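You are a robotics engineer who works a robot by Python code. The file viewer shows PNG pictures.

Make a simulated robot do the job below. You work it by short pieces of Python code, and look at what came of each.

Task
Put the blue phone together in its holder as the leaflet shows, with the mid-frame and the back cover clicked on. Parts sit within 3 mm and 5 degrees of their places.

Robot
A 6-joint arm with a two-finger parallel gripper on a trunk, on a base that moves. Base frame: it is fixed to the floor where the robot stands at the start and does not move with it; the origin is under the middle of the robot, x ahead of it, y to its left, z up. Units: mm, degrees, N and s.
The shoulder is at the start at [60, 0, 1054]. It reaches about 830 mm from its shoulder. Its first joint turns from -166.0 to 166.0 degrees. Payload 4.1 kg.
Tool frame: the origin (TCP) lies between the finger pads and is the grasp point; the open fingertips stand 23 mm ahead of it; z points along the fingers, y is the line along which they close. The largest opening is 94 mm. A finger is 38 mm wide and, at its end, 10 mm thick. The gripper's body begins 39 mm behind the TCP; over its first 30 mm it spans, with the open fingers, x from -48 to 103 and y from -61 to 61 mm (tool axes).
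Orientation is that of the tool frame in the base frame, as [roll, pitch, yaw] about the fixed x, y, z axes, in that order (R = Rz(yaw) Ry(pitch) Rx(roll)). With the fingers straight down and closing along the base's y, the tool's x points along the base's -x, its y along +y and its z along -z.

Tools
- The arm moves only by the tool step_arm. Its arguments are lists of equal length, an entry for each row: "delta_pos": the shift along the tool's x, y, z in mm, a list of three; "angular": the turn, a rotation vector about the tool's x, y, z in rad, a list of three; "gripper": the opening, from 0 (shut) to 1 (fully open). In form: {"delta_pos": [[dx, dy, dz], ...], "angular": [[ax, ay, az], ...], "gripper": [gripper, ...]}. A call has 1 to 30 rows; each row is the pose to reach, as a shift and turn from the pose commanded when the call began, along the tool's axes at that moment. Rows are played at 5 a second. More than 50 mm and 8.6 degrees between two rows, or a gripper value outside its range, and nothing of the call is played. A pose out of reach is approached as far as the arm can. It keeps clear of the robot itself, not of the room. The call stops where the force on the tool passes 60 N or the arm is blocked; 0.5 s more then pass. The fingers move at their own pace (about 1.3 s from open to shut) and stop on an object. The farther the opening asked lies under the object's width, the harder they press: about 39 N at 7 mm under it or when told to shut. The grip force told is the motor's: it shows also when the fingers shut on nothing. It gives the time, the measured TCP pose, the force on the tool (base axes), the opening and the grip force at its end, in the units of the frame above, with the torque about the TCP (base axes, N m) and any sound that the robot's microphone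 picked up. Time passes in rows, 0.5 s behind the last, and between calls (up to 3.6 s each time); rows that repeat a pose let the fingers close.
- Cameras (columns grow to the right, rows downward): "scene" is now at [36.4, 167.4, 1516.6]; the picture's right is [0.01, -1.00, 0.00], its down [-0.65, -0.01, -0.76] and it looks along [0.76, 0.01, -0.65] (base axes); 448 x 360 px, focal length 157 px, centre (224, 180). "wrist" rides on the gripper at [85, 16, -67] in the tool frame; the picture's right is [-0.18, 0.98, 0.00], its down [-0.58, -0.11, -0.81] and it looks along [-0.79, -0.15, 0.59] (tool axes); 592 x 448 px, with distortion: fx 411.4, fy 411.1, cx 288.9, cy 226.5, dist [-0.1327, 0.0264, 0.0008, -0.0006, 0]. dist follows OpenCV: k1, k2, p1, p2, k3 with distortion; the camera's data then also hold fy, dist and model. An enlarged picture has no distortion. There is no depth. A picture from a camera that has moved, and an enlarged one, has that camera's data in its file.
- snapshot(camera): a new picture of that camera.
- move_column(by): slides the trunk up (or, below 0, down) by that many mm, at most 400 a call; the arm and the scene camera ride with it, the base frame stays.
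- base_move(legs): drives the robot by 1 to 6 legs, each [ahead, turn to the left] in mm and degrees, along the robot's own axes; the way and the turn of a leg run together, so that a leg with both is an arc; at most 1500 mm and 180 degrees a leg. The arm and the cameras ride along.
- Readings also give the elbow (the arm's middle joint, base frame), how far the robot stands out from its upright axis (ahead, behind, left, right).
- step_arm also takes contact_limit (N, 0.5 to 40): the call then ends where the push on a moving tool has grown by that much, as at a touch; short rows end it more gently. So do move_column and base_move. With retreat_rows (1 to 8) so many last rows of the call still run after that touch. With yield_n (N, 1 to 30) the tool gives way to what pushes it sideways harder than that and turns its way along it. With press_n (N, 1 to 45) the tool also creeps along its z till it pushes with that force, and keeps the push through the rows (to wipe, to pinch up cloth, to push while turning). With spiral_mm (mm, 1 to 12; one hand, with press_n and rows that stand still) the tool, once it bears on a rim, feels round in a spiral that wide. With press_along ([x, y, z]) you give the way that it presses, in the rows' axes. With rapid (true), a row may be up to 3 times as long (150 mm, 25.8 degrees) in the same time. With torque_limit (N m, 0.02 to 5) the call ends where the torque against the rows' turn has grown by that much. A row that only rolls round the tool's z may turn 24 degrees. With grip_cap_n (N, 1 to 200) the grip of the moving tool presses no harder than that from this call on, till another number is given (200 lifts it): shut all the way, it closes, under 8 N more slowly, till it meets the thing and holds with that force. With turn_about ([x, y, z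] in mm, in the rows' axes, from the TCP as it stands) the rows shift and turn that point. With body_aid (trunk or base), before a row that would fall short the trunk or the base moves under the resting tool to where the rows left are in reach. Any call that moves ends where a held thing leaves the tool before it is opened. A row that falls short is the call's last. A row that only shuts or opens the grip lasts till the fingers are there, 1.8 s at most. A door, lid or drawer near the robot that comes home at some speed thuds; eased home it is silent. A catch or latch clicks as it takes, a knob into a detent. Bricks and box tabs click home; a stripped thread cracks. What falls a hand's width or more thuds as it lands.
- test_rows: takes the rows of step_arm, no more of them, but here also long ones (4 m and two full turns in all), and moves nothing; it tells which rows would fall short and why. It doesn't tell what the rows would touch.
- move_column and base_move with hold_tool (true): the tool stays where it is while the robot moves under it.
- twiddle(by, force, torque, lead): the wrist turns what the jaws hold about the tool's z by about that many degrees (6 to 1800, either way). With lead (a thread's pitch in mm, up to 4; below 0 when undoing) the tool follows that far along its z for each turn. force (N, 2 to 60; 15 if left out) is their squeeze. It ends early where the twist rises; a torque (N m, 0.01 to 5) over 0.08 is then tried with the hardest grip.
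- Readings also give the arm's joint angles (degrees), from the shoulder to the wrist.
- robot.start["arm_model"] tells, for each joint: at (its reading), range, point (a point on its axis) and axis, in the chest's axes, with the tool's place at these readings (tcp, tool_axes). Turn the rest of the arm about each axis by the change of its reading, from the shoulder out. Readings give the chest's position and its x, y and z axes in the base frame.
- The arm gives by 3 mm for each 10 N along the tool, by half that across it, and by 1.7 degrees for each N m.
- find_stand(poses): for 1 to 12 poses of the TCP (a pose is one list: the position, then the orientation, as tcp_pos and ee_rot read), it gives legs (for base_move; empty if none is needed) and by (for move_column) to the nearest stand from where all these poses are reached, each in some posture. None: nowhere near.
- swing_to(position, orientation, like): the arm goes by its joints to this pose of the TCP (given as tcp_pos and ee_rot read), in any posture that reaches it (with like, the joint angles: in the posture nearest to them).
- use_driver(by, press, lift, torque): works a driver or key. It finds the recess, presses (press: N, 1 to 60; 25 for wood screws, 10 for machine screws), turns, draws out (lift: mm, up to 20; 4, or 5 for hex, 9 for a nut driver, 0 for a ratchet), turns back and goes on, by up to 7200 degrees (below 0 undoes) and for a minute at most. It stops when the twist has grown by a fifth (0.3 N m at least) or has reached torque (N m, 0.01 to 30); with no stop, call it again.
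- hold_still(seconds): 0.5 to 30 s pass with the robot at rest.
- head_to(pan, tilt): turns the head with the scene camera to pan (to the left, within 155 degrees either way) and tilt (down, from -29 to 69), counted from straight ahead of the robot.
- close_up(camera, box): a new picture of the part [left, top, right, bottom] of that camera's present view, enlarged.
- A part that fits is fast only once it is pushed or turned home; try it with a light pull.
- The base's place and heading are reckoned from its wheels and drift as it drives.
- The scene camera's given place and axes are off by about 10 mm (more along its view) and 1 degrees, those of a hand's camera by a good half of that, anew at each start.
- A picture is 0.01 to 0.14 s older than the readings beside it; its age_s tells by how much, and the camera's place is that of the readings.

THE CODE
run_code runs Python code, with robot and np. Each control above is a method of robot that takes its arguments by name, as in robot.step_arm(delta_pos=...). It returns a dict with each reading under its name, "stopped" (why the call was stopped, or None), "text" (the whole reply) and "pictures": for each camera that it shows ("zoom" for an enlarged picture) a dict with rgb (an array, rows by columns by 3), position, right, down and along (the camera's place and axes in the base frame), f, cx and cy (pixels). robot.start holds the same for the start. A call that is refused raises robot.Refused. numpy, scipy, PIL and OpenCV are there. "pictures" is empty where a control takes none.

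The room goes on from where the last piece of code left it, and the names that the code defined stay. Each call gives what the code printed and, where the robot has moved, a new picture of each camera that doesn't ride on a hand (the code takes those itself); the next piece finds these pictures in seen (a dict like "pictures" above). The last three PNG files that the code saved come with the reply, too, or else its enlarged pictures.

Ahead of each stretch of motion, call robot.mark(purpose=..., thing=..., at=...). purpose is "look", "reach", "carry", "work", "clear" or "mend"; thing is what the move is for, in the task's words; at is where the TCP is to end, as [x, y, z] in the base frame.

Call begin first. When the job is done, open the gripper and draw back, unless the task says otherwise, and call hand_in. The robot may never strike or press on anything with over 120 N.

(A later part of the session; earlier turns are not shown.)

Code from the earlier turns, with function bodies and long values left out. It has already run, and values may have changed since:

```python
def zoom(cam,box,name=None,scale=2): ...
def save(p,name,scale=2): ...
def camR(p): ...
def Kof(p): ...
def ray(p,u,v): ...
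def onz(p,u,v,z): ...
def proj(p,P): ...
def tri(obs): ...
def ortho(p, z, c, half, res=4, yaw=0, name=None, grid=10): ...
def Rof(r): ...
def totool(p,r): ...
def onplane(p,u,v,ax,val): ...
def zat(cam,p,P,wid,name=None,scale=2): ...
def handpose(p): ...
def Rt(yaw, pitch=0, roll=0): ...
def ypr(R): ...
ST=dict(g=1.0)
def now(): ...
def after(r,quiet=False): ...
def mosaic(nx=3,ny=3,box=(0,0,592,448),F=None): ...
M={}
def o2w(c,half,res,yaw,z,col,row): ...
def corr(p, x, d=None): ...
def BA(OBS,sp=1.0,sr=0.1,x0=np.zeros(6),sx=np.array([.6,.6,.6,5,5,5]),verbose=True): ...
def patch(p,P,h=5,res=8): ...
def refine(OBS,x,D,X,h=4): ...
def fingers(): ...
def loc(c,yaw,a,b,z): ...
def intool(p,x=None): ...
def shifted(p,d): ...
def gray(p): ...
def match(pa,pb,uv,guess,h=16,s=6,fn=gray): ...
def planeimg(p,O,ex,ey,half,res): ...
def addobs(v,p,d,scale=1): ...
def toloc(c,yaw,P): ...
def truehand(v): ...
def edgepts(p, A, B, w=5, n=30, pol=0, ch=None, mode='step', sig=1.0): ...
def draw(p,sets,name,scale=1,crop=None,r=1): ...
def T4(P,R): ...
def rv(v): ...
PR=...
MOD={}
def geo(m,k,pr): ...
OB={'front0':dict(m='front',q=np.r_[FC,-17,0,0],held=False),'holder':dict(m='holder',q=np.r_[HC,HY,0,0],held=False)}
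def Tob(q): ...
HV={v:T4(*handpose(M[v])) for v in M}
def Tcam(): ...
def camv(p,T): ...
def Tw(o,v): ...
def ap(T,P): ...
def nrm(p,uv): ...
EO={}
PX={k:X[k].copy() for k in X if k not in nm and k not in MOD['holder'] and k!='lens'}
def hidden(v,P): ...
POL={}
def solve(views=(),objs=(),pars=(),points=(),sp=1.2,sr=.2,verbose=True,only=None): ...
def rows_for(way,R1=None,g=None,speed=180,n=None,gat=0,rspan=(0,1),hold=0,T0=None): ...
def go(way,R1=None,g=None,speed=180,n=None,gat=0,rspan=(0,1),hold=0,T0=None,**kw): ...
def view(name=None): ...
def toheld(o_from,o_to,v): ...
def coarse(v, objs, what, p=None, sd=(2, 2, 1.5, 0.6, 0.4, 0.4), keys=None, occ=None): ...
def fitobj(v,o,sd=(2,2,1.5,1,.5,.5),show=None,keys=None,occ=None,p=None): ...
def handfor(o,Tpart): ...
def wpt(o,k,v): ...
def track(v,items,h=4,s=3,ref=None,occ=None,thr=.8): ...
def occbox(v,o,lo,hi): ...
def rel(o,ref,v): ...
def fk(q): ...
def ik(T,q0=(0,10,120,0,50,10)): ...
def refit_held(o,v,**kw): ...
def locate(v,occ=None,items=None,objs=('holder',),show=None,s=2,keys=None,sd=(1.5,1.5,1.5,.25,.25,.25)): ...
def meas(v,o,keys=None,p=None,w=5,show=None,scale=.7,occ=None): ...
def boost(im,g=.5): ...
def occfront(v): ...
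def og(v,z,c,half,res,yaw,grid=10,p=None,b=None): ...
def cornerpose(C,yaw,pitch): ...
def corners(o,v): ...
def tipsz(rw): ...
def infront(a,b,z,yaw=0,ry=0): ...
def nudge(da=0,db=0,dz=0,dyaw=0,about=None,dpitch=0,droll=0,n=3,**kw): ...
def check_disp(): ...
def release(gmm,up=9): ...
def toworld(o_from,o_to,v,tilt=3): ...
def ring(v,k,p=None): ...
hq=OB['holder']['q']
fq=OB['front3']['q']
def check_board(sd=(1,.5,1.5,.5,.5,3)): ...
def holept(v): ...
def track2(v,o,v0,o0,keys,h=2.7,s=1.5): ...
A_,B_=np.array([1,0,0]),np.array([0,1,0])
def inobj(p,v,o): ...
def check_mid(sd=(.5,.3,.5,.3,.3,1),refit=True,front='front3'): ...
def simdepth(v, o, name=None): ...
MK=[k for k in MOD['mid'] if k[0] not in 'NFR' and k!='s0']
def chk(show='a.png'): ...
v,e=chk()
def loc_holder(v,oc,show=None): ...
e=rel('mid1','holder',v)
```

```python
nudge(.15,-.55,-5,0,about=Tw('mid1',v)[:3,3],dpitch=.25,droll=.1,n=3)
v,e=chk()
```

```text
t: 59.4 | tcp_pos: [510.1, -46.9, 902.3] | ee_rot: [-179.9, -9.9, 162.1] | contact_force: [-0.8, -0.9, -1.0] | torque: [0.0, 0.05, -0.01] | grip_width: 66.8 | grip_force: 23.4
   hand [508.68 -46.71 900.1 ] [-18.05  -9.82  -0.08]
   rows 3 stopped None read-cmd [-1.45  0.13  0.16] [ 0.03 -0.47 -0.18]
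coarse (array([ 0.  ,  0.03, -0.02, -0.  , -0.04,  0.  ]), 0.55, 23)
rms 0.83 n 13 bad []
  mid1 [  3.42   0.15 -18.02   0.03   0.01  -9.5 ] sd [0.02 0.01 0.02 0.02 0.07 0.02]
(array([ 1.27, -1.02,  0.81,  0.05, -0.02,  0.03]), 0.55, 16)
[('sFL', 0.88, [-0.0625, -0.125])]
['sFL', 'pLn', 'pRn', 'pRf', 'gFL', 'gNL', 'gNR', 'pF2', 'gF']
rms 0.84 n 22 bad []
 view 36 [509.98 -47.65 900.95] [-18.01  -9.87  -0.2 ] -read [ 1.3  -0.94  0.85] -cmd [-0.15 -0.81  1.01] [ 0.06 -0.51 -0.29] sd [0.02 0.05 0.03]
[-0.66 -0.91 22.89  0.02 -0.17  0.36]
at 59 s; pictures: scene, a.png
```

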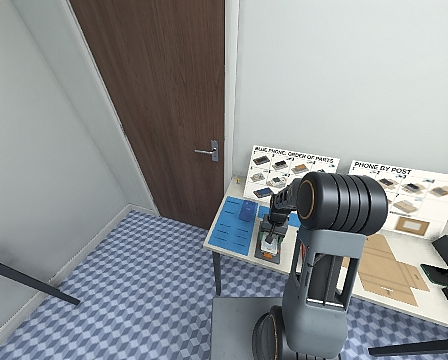

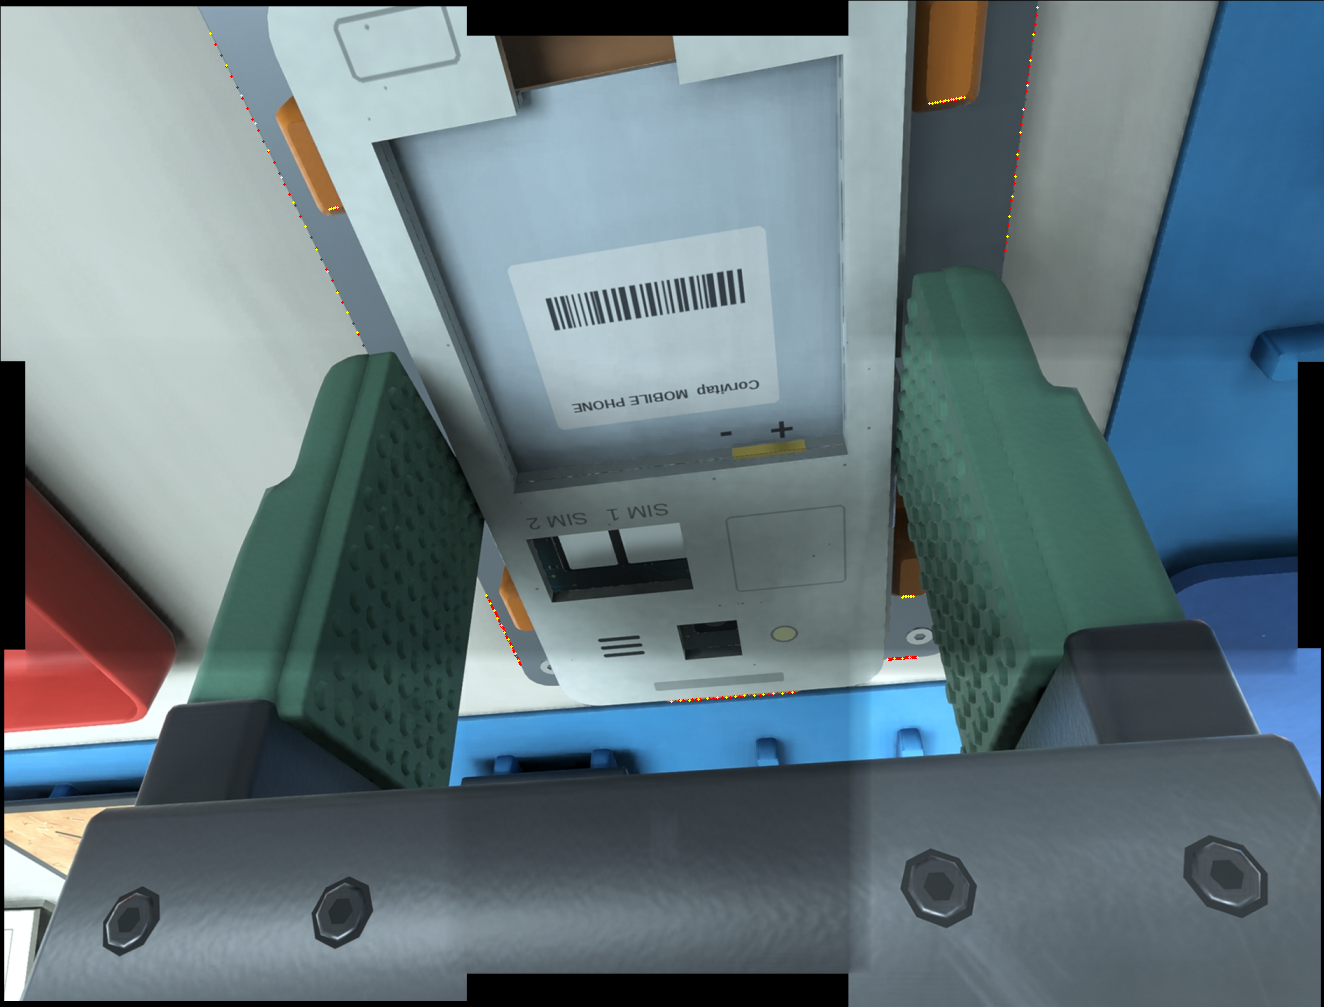

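```python
P0=ST['T'][:3,3]
go([loc(P0,fq[3],.3,.7,P0[2]-1.2),loc(P0,fq[3],.3,.7,P0[2]-4.2)],None,n=5)
v,e=chk()
```

```text
t: 60.7 | tcp_pos: [512.2, -46.7, 896.8] | ee_rot: [179.9, -9.4, 162.1] | contact_force: [-0.8, 0.6, 0.2] | torque: [0.02, -0.02, 0.0] | grip_width: 66.8 | grip_force: 23.5
   hand [511.5  -47.21 897.17] [-18.03  -9.45  -0.05]
   rows 5 stopped None read-cmd [ 0.83 -0.96  1.42] [ 0.04 -0.09 -0.14]
coarse (array([ 0.02,  0.03, -0.03, -0.01, -0.08,  0.01]), 0.56, 23)
rms 0.67 n 13 bad []
  mid1 [  3.42   0.15 -18.04   0.03   0.02  -9.49] sd [0.02 0.01 0.02 0.02 0.07 0.02]
(array([-0.48, -0.49, -0.44,  0.03,  0.03,  0.02]), 0.56, 16)
[('sFL', 0.85, [-0.0625, -0.0625]), ('sFR', 0.38, [0.0625, -0.0625])]
['sFL', 'pLn', 'pRn', 'pRf', 'gFL', 'gFR', 'gNL', 'gNR', 'pF2', 'gF']
rms 0.69 n 23 bad []
 view 37 [511.03 -47.71 896.74] [-17.97  -9.47  -0.  ] -read [-0.48 -0.49 -0.43] -cmd [ 0.35 -1.45  1.  ] [ 0.1  -0.12 -0.09] sd [0.02 0.03 0.02]
[ 0.49 -0.57 18.67  0.03  0.03 -0.04]
at 61 s; pictures: scene, a.png
```

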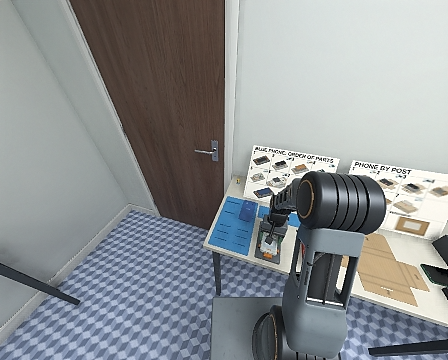

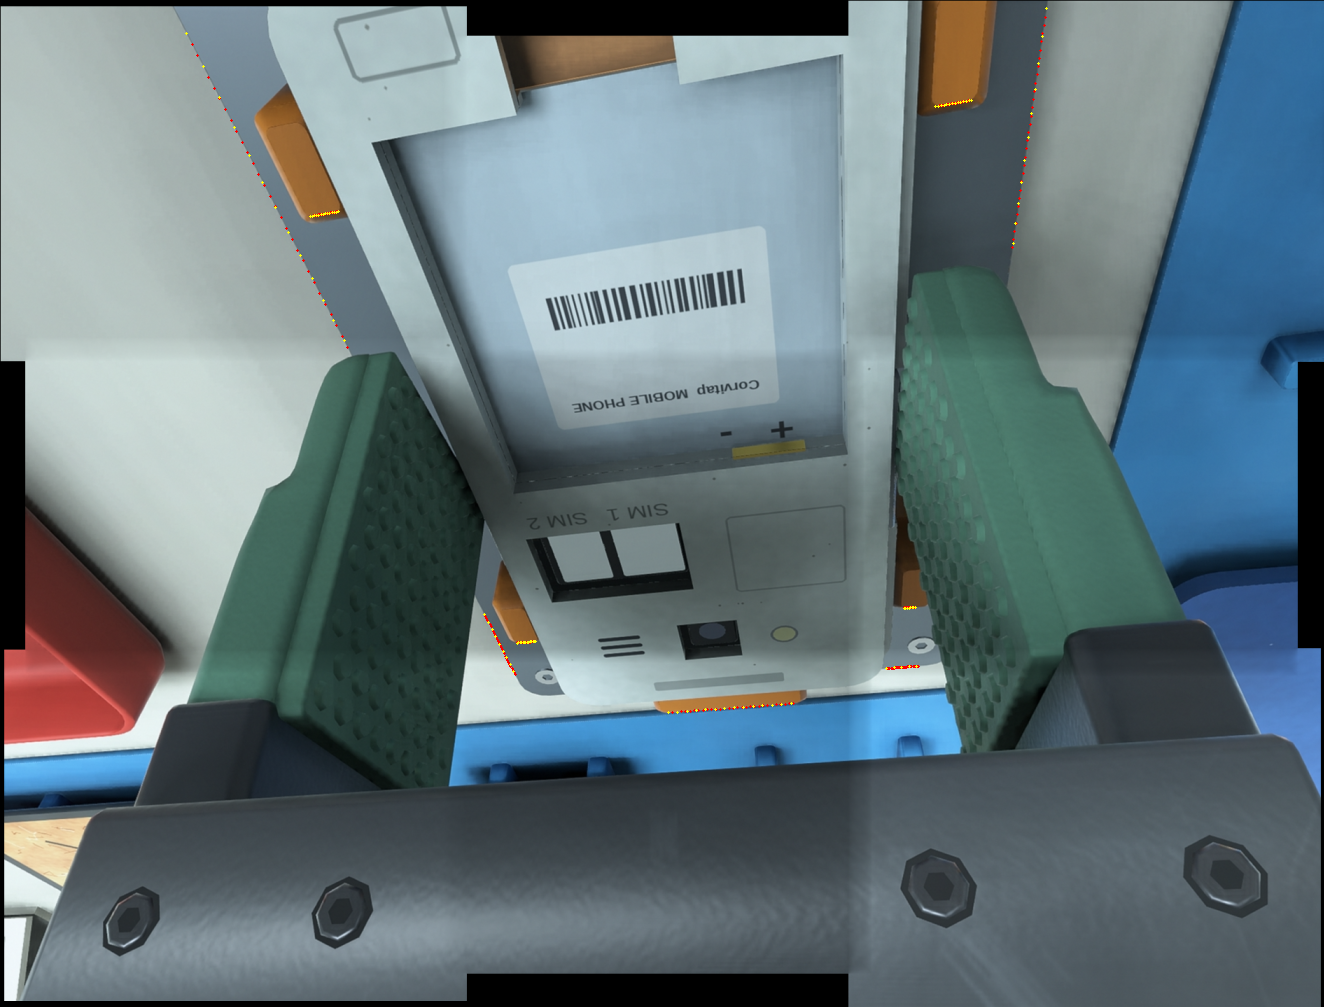

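```python
robot.mark(purpose='work',thing='press the mid-frame home',at=(ST['T'][:3,3]-[0,0,1.2]).tolist())
nudge(-.3,.1,-7.5,n=6)
v,e=chk(); print(simdepth(v,'mid1'))
```

```text
t: 62.0 | tcp_pos: [511.4, -47.9, 895.6] | ee_rot: [-179.9, -9.2, 162.0] | contact_force: [-1.3, 1.2, 20.0] | torque: [-0.01, 0.06, 0.01] | grip_width: 66.8 | grip_force: 24.0 | heard: snap
   hand [511.23 -47.13 896.22] [-18.01  -9.16   0.03]
   rows 6 stopped None read-cmd [ 0.79 -1.07  7.97] [ 0.07  0.2  -0.06]
coarse (array([ 0.06,  0.01, -0.  , -0.01, -0.07,  0.25]), 0.56, 23)
rms 0.69 n 13 bad []
  mid1 [  3.44   0.15 -17.98   0.03   0.03  -9.24] sd [0.02 0.01 0.02 0.02 0.07 0.02]
(array([-0.55,  0.12, -0.77,  0.01,  0.01,  0.12]), 0.57, 16)
[('sFL', 0.88, [-0.0625, -0.0625]), ('sFR', 0.54, [0.0, -0.25])]
['sFL', 'pLn', 'pRn', 'pRf', 'gFL', 'gFR', 'gNL', 'gNR', 'pF2', 'gF']
rms 0.69 n 23 bad []
 view 38 [510.68 -47.   895.46] [-18.    -9.3   -0.01] -read [-0.55  0.14 -0.76] -cmd [ 0.24 -0.93  7.22] [ 0.08  0.06 -0.1 ] sd [0.02 0.03 0.02]
[ 0.02 -0.01 17.43  0.01  0.03  0.05]
[3.4, 3.35]
at 62 s; pictures: scene, a.png
```

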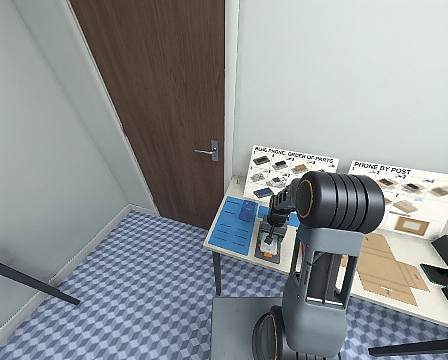

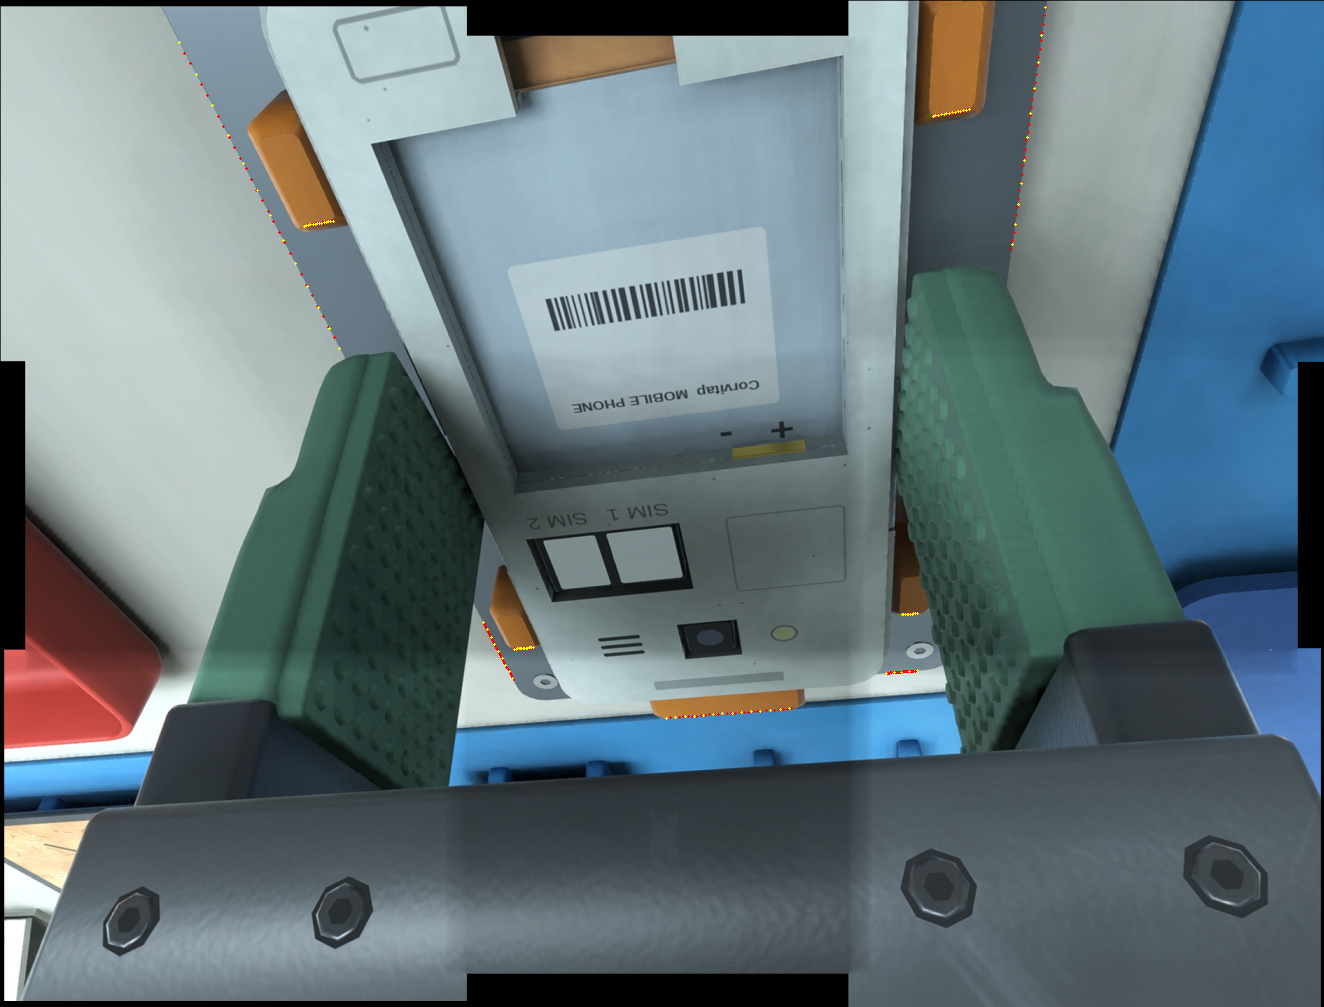

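```python
robot.mark(purpose='work',thing='light pull on the mid-frame',at=ST['T'][:3,3].tolist())
nudge(0,0,6.9,n=5,hold=2)
v,e=chk(); print(simdepth(v,'mid1'))
```

```text
t: 63.5 | tcp_pos: [511.4, -47.9, 895.6] | ee_rot: [-179.9, -9.2, 162.0] | contact_force: [0.0, 1.5, 2.4] | mean force: [-1.3, 0.3, 2.63] | torque: [0.0, -0.02, 0.02] | grip_width: 66.8 | grip_force: 23.8
   hand [511.21 -47.13 896.21] [-18.    -9.17   0.02]
   rows 7 stopped None read-cmd [ 0.77 -1.05  1.06] [ 0.07  0.19 -0.07]
coarse (array([-0.01,  0.01,  0.03,  0.02, -0.04,  0.14]), 0.56, 23)
rms 0.68 n 13 bad []
  mid1 [  3.43   0.15 -17.96   0.03   0.02  -9.14] sd [0.02 0.01 0.02 0.02 0.07 0.02]
(array([-0.55,  0.14, -0.74, -0.  , -0.03,  0.09]), 0.57, 16)
[('sFL', 0.86, [-0.0625, -0.0625]), ('sFR', 0.54, [0.0, -0.25])]
['sFL', 'pLn', 'pRn', 'pRf', 'gFL', 'gFR', 'gNL', 'gNR', 'pF2', 'gF']
rms 0.69 n 23 bad []
 view 39 [510.69 -46.99 895.48] [-17.99  -9.28  -0.02] -read [-0.53  0.13 -0.72] -cmd [ 0.25 -0.92  0.34] [ 0.08  0.08 -0.11] sd [0.02 0.03 0.02]
[ 0.03 -0.01 17.48  0.01  0.01  0.12]
[3.4, 3.4]
at 64 s; pictures: scene, a.png
```

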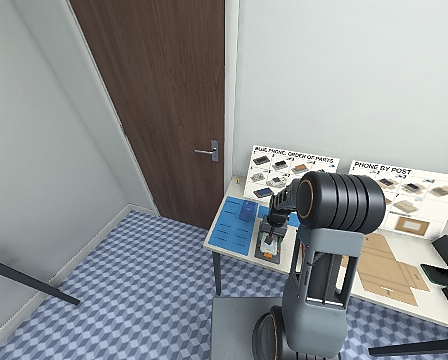

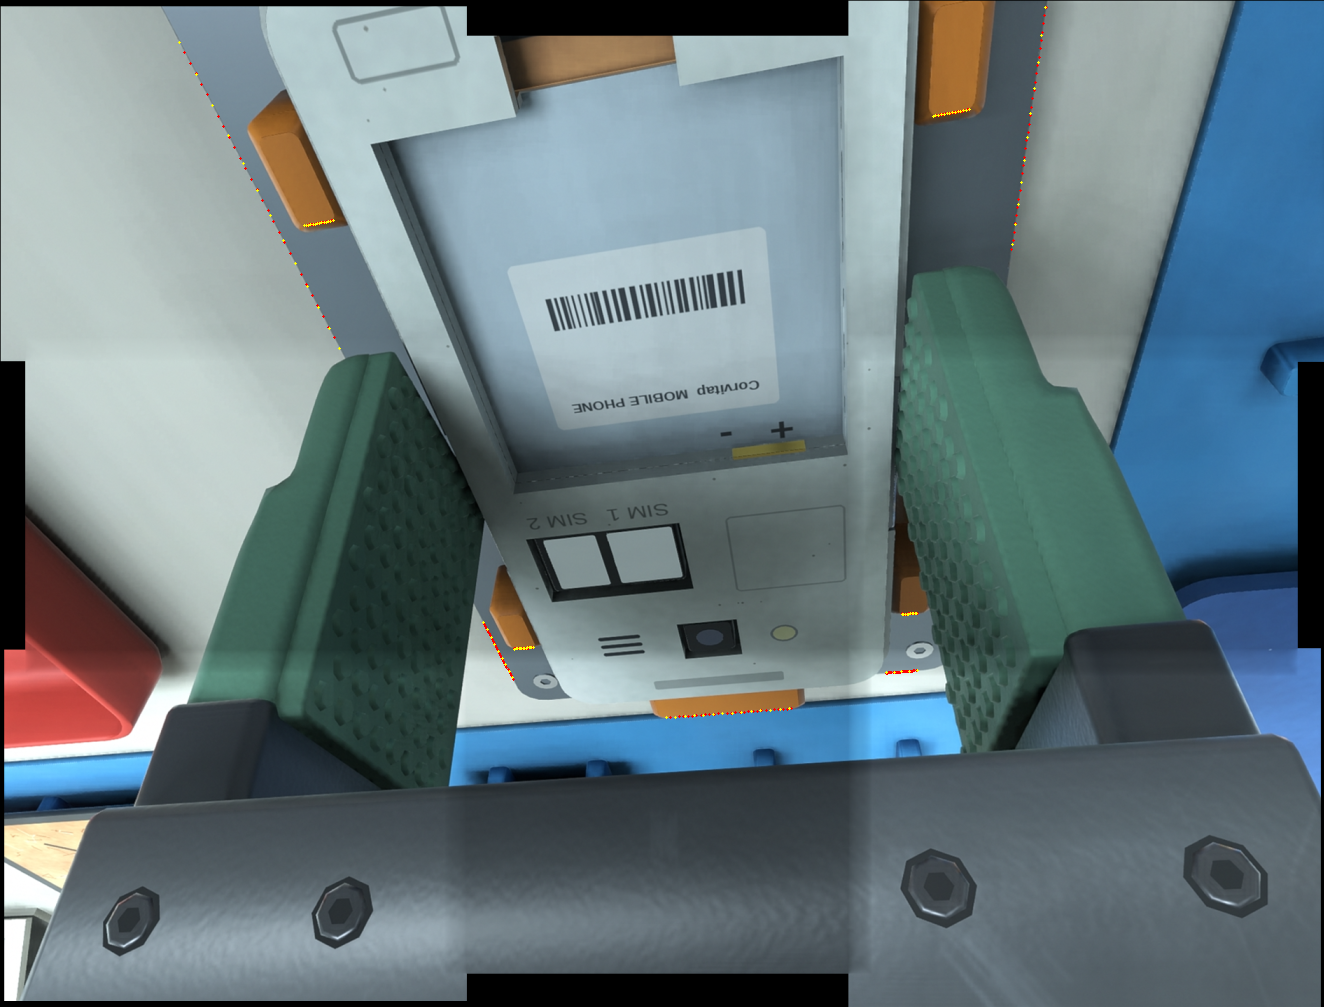

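```python
nudge(0,0,1.4,n=2,hold=2)
v,e=chk(); print(simdepth(v,'mid1'))
```

```text
t: 64.4 | tcp_pos: [511.4, -47.9, 895.6] | ee_rot: [179.9, -9.3, 162.0] | contact_force: [-1.1, 2.9, -3.0] | mean force: [0.32, 3.1, -2.67] | torque: [0.0, -0.07, -0.02] | grip_width: 66.8 | grip_force: 24.1
   hand [511.21 -47.17 896.29] [-18.    -9.25   0.04]
   rows 4 stopped None read-cmd [ 0.77 -1.09 -0.25] [ 0.07  0.1  -0.05]
coarse (array([-0.  ,  0.03, -0.03, -0.02, -0.07, -0.09]), 0.56, 23)
rms 0.7 n 13 bad []
  mid1 [  3.43   0.16 -17.98   0.03   0.02  -9.23] sd [0.02 0.01 0.02 0.02 0.07 0.02]
(array([-0.52,  0.15, -0.79,  0.01, -0.01,  0.08]), 0.57, 16)
[('sFL', 0.83, [-0.0625, -0.0625]), ('sFR', 0.55, [0.0, -0.25])]
['sFL', 'pLn', 'pRn', 'pRf', 'gFL', 'gFR', 'gNL', 'gNR', 'pF2', 'gF']
rms 0.69 n 23 bad []
 view 40 [510.71 -47.02 895.52] [-18.    -9.36  -0.  ] -read [-0.5   0.15 -0.77] -cmd [ 0.27 -0.94 -1.03] [ 0.08 -0.01 -0.1 ] sd [0.02 0.03 0.02]
[ 0.03 -0.02 17.5   0.01  0.03  0.12]
[3.4, 3.4]
at 64 s; pictures: scene, a.png
```

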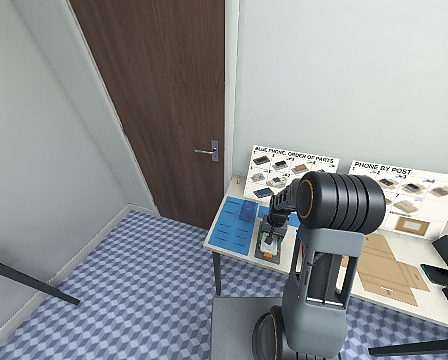

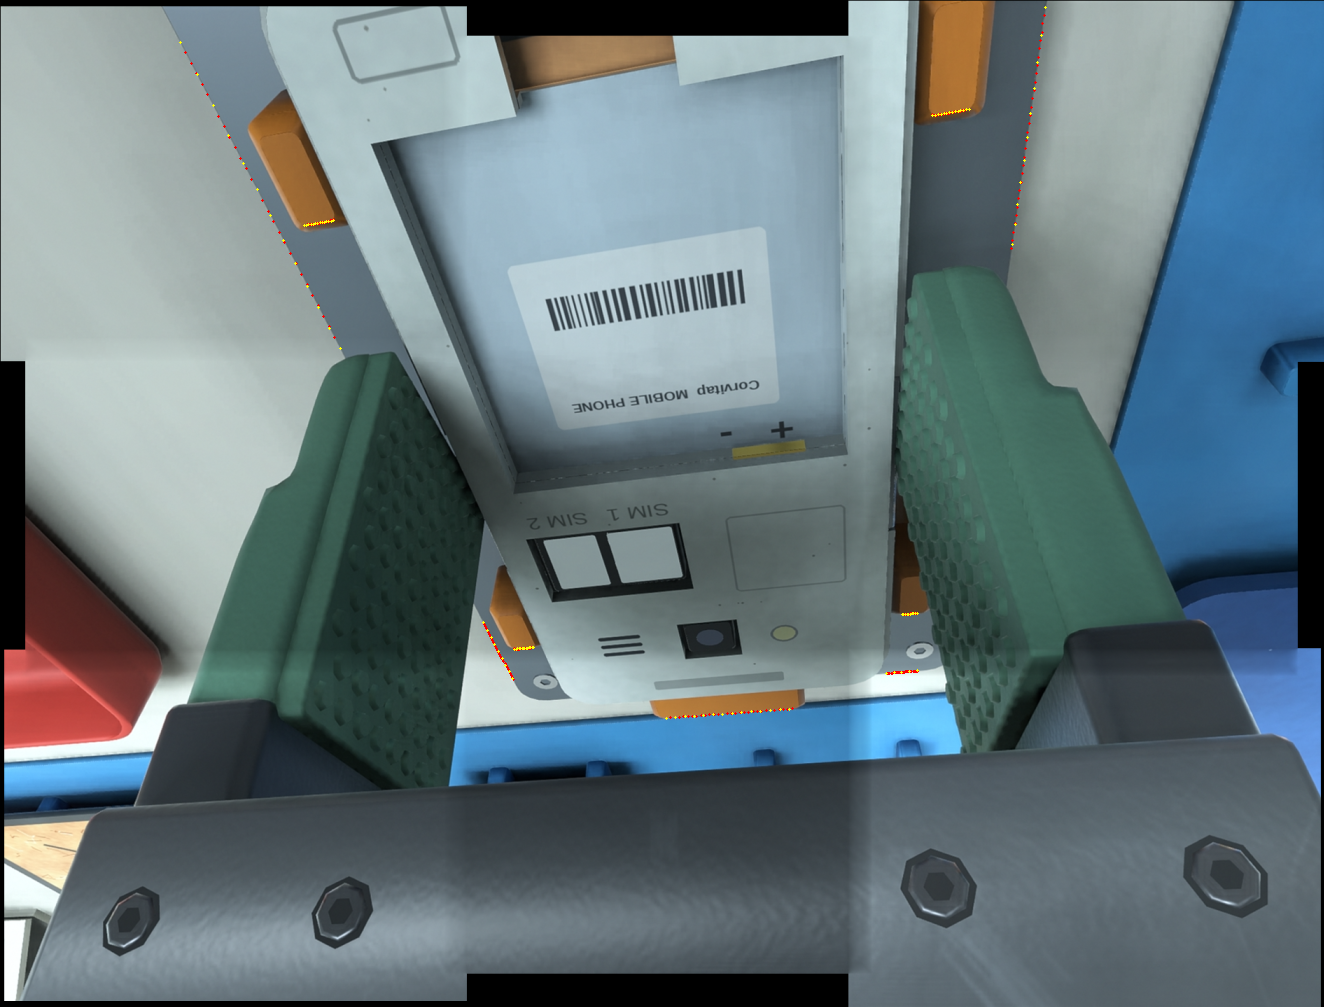

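```python
robot.mark(purpose='clear',thing='mid-frame',at=ST['T'][:3,3].tolist())
go([ST['T'][:3,3]],None,g=78/94.4,n=1)
v=view(); OB['mid2']=dict(m='mid',held=False,tilt=2,q=np.r_[hq[:2],hq[2]+17.5,hq[3],0,0])
loc_holder(v,occbox(v,'mid2',(-69.5,-34.5,-9),(69.5,34.5,-1))); fitobj(v,'mid2',sd=(.4,.4,.6,.3,.3,.4),keys=MK,show='a.png'); print(rel('mid2','holder',v),simdepth(v,'mid2'))
KC=loc(PX['brin'],-17,-11,0,862.8); print(PX['brin'],PX['plus'])
save(np.hstack([og(vv,862.8,KC,(36,32),7,-17,5,b=.6) for vv in (1,2,7)]),'b.png',1.1)
save(np.hstack([og(vv,862.8,KC,(36,32),7,-17,5,b=.6) for vv in (8,20,21)]),'c.png',1.1)
```

```text
t: 65.2 | tcp_pos: [511.4, -48.2, 897.5] | ee_rot: [179.9, -9.3, 162.0] | contact_force: [-0.1, 0.2, 0.4] | mean force: [0.27, 1.37, -1.34] | torque: [0.0, -0.02, 0.0] | grip_width: 77.9 | grip_force: 0.1
   hand [509.72 -48.61 896.89] [-18.03  -9.32   0.09]
   rows 1 stopped None read-cmd [-0.73 -2.53  0.34] [0.04 0.03 0.  ]
(array([ 0.99,  0.35, -0.31,  0.  , -0.08,  0.05]), 0.56, 17)
[('sFL', 0.86, [-0.0625, -0.0625]), ('sFR', 0.65, [0.0625, -0.1875])]
['sFL', 'pLn', 'pRn', 'pRf', 'gFL', 'gFR', 'gNL', 'gNR', 'pF2', 'gF']
rms 0.66 n 10 bad []
 view 41 [510.73 -48.24 896.59] [-18.02  -9.35  -0.01] -read [ 1.02  0.38 -0.3 ] -cmd [ 0.29 -2.16  0.05] [ 0.05  0.01 -0.1 ] sd [0.02 0.03 0.02]
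coarse (array([-0.01, -0.03, -0.  , -0.01, -0.01,  0.08]), 0.58, 23)
rms 0.63 n 13 bad []
  mid2 [511.18 -47.   877.21 -17.98  -0.01   0.08] sd [0.02 0.01 0.03 0.01 0.07 0.02]
[ 0.01 -0.01 17.49 -0.01 -0.    0.07] [3.4, 3.35]
[ 656.6  -157.54  863.23] [ 673.4  -144.69  863.22]
at 65 s; pictures: scene, a.png, b.png, c.png
```

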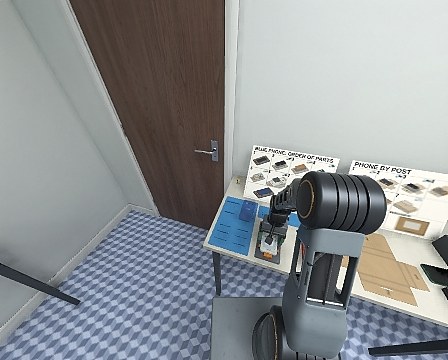

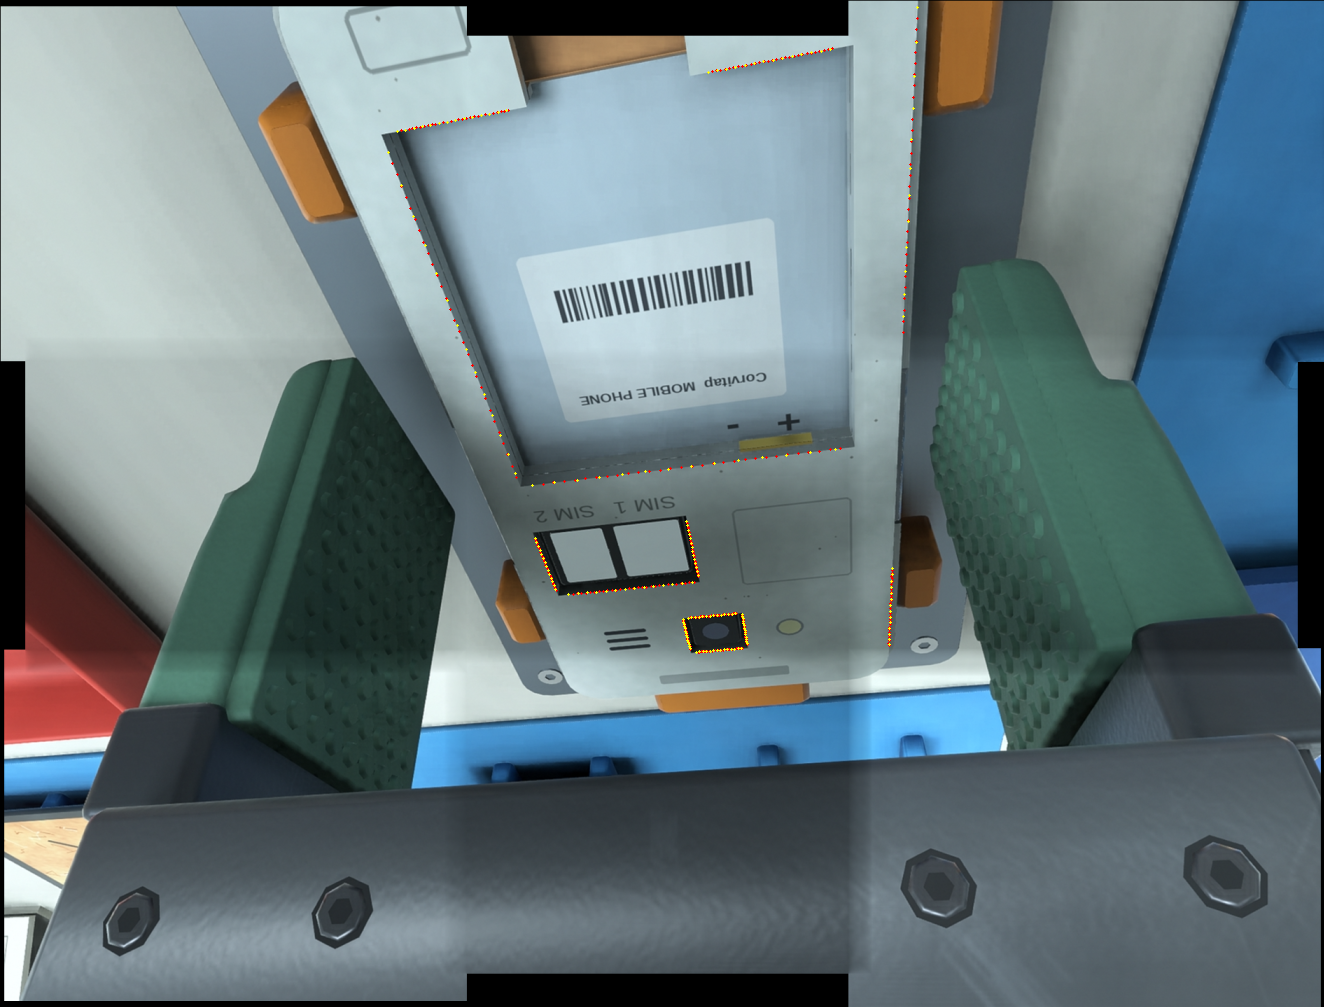

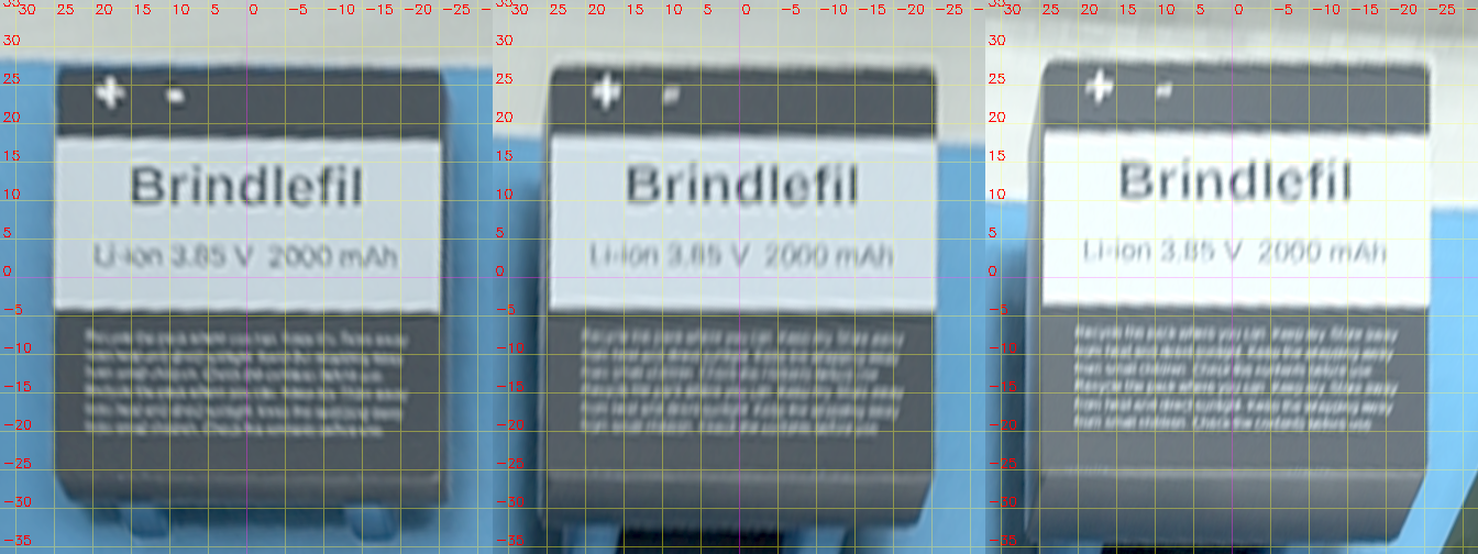

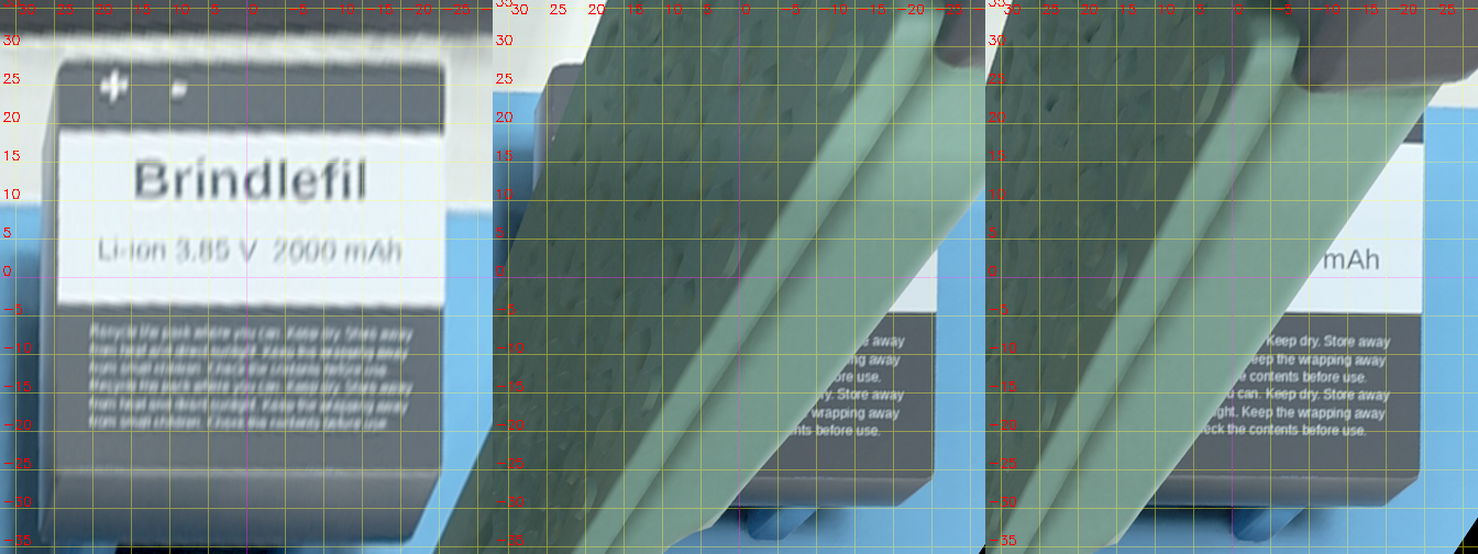

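```python
PR.update(kl0=-5.2,kl1=17.3,kW=25.1,kF=26.5)
MOD['batt']=dict(l0='(kl0,-23,0),(kl0,23,0)',l1='(kl1,-23,0),(kl1,23,0)',L='(-4,kW,0),(16,kW,0)',R='(-4,-kW,0),(16,-kW,0)',F='(kF,-23,0),(kF,23,0)')
for k,d_ in dict(l0=A_,l1=-A_,L=-B_,R=B_,F=A_).items(): POL['batt',k]=tuple(d_)
OB['batt0']=dict(m='batt',held=False,q=np.r_[loc(KC,-17,.3,-.3,863.2),-17.1,0,0])
for vv in(1,2,7,8): print(meas(vv,'batt0',w=3))
solve(objs=['batt0'],pars=['kl1','kW','kF'])
kq=OB['batt0']['q']; ST['T']=HV[41].copy()
Tg=T4(loc(kq,kq[3],0,0,kq[2]-2.5+23),Rt(kq[3])); Th=Tg.copy(); Th[2,3]+=8
P0=ST['T'][:3,3]; way=[P0+[0,0,36],Th[:3,3]+[0,0,38],Th[:3,3]]
rw=rows_for(way,Th[:3,:3],62/94.4,140,rspan=(.2,.85),gat=.3); print(robot.test_rows(**rw)['text']); print(toloc(hq,hq[3],tipsz(rw)).reshape(-1,6)); print(rw['gripper'])
robot.mark(purpose='reach',thing='battery',at=Tg[:3,3].tolist())
go(way,Th[:3,:3],62/94.4,140,rspan=(.2,.85),gat=.3)
v=view(); locate(v,objs=('batt0',),show='a.png',items=[(None,k) for k in PX],sd=(2,2,2,.3,.2,.2)); print(corners('batt0',v))
K1=mosaic(2,2,(215,80,385,220)); save(og(v,kq[2],kq,(32,30),14,kq[3],2,p=K1,b=.6),'b.png',1)
```

```text
['l0', 'l1', 'L', 'R', 'F']
['l0', 'l1', 'L', 'R', 'F']
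['l0', 'l1', 'L', 'R']
['l0', 'L', 'R']
rms 0.75 n 17 bad []
  batt0 [ 646.32 -154.76  863.21  -17.38    0.      0.  ] sd [0.09 0.06 0.04 0.15 0.02 0.02]
  {'kl1': 17.15, 'kW': 25.01, 'kF': 26.41}
every row is in reach
[[ 14.98  -1.34 875.13 -22.52  -1.3  881.3 ]
 [ 15.52  -1.54 887.03 -21.97  -1.5  893.2 ]
 [ 26.67  -5.6  899.44 -10.84  -5.58 905.51]
 [ 47.79 -13.21 904.08  10.19 -13.22 909.58]
 [ 72.43 -22.   905.99  34.7  -22.08 910.57]
 [ 98.67 -31.34 906.51  60.82 -31.5  909.96]
 [124.9  -40.66 905.98  86.97 -40.9  908.25]
 [149.51 -49.42 903.85 111.53 -49.73 905.05]
 [170.4  -56.89 898.41 132.41 -57.26 898.81]
 [180.36 -60.45 884.93 142.36 -60.84 884.94]
 [180.81 -60.61 873.03 142.81 -61.01 873.03]
 [180.81 -60.61 868.71 142.81 -61.01 868.71]]
[0.8262711864406779, 0.8262711864406779, 0.8262711864406779, 0.6567796610169491, 0.6567796610169491, 0.6567796610169491, 0.6567796610169491, 0.6567796610169491, 0.6567796610169491, 0.6567796610169491, 0.6567796610169491, 0.6567796610169491]
t: 68.1 | tcp_pos: [649.3, -152.9, 893.1] | ee_rot: [-179.9, -0.3, 162.5] | contact_force: [1.0, -0.8, 0.0] | torque: [0.01, -0.01, -0.03] | grip_width: 60.7 | grip_force: 0.2
   hand [ 647.29 -153.59  890.88] [-17.54  -0.22   0.01]
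   rows 12 stopped None read-cmd [ 1.38 -0.83 -0.67] [-0.1  -0.21 -0.09]
coarse (array([ 0.68,  0.09, -0.  ,  0.04, -0.03, -0.09]), 0.55, 11)
[('brin', 0.92, [0.1, 0.1]), ('plus', 0.9, [0.1, 0.1])]
rms 2.33 n 7 bad [(42, 'batt0', 'l1', [-5.7, -4.4])]
 view 42 [ 647.88 -153.54  890.82] [-17.38   0.01   0.04] -read [ 0.6   0.05 -0.05] -cmd [ 1.97 -0.78 -0.73] [ 0.06  0.01 -0.06] sd [0.08 0.07 0.07]
[[ 20.13  32.     4.63]
 [ 20.13 -28.7    4.59]
 [-17.87  32.     4.63]
 [-17.87 -28.7    4.59]]
at 68 s; pictures: scene, a.png, b.png
```

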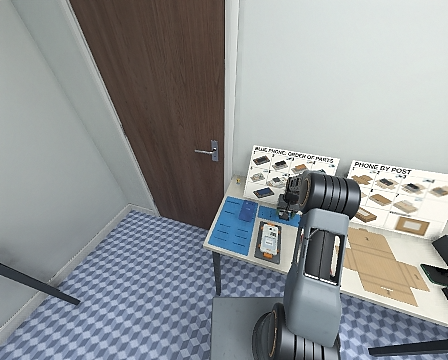

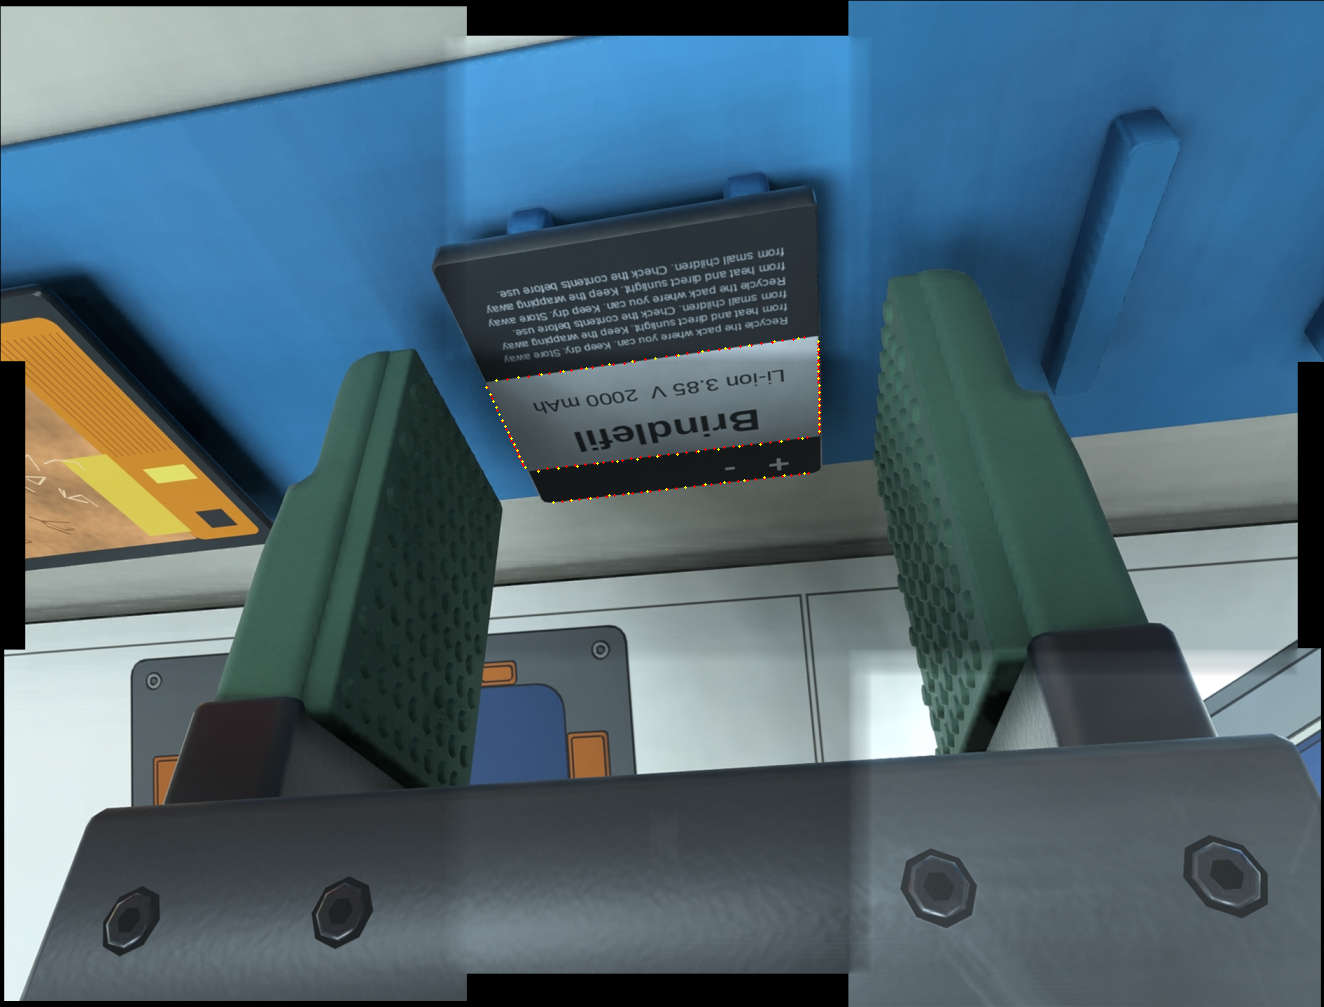

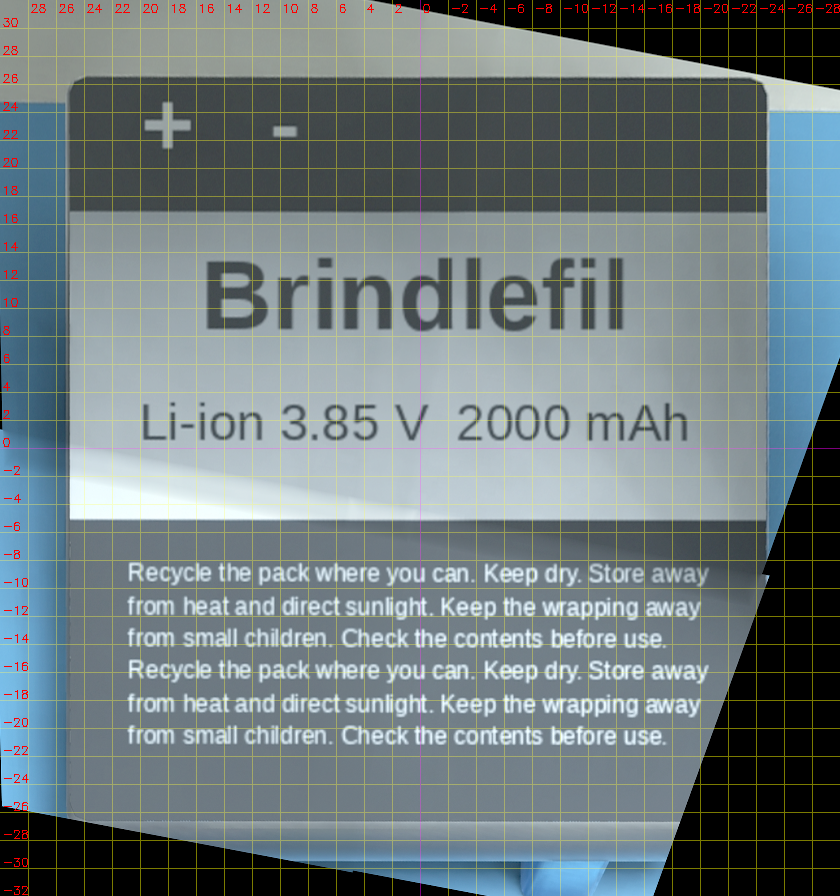

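```python
for k in [k for k in EO if k[1]=='batt0' and k[0]!=42]: del EO[k]
PR.update(kl0=-5.1,kl1=16.9,kW=24.95,kF=26.5)
kp=dict(q1=(23,17.5),q2=(-17,16),q3=(-17,-14),q4=(11,-11),q5=(2,16),q6=(-12,1),q7=(2,-15))
meas(42,'batt0',w=3); solve(objs=['batt0']); c42=camv(M[42],HV[42])
for k,(a_,b_) in kp.items():
    MOD['batt'][k]=f'({a_},{b_},0),'; EO[42,'batt0',k]=nrm(c42,proj(c42,wpt('batt0',k,42)))
kq=OB['batt0']['q']; print(corners('batt0',42))
nudge(-.8,-1.2,-7.0,n=4)
v=view(); locate(v,objs=('batt0',),items=[],sd=(1.5,1.5,1.5,.2,.15,.15)); print(track2(v,'batt0',42,'batt0',kp)); solve([v]); ST['T']=HV[v].copy(); print(corners('batt0',v)); save(M[v],'a.png',.5)
```

```text
rms 0.81 n 5 bad []
  batt0 [ 646.04 -154.64  863.45  -17.49   -0.      0.  ] sd [0.06 0.03 0.06 0.08 0.02 0.02]
[[ 20.37  32.01   4.4 ]
 [ 20.49 -28.69   4.35]
 [-17.63  31.94   4.39]
 [-17.51 -28.76   4.35]]
t: 69.1 | tcp_pos: [646.6, -153.5, 884.9] | ee_rot: [-179.9, -0.3, 162.5] | contact_force: [-0.2, -0.5, 0.5] | torque: [0.0, 0.02, -0.01] | grip_width: 60.7 | grip_force: 0.1
   hand [ 646.02 -153.57  883.21] [-17.54  -0.19   0.03]
   rows 4 stopped None read-cmd [ 1.25  0.07 -1.34] [-0.09 -0.19 -0.07]
coarse (array([-0.76,  0.08,  0.25,  0.03, -0.03, -0.01]), 0.58, 11)
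[]
rms 0.75 n 5 bad []
 view 43 [ 645.22 -153.39  883.52] [-17.52  -0.15  -0.09] -read [-0.81  0.18  0.31] -cmd [ 0.44  0.25 -1.02] [-0.08 -0.15 -0.19] sd [0.07 0.06 0.06]
[('q1', 1.0), ('q2', 0.99), ('q3', 0.99), ('q4', 0.98), ('q5', 0.97), ('q6', 0.99), ('q7', 0.99)]
rms 1.53 n 12 bad [(43, 'batt0', 'R', [-2.2, -4.1])]
 view 43 [ 645.38 -153.38  883.38] [-17.55  -0.1   -0.16] -read [-0.64  0.19  0.17] -cmd [ 0.61  0.27 -1.16] [-0.11 -0.1  -0.26] sd [0.08 0.04 0.08]
[[ 17.99  31.28  -3.19]
 [ 17.92 -29.42  -3.02]
 [-20.01  31.32  -3.12]
 [-20.08 -29.38  -2.95]]
at 69 s; pictures: scene, a.png
```

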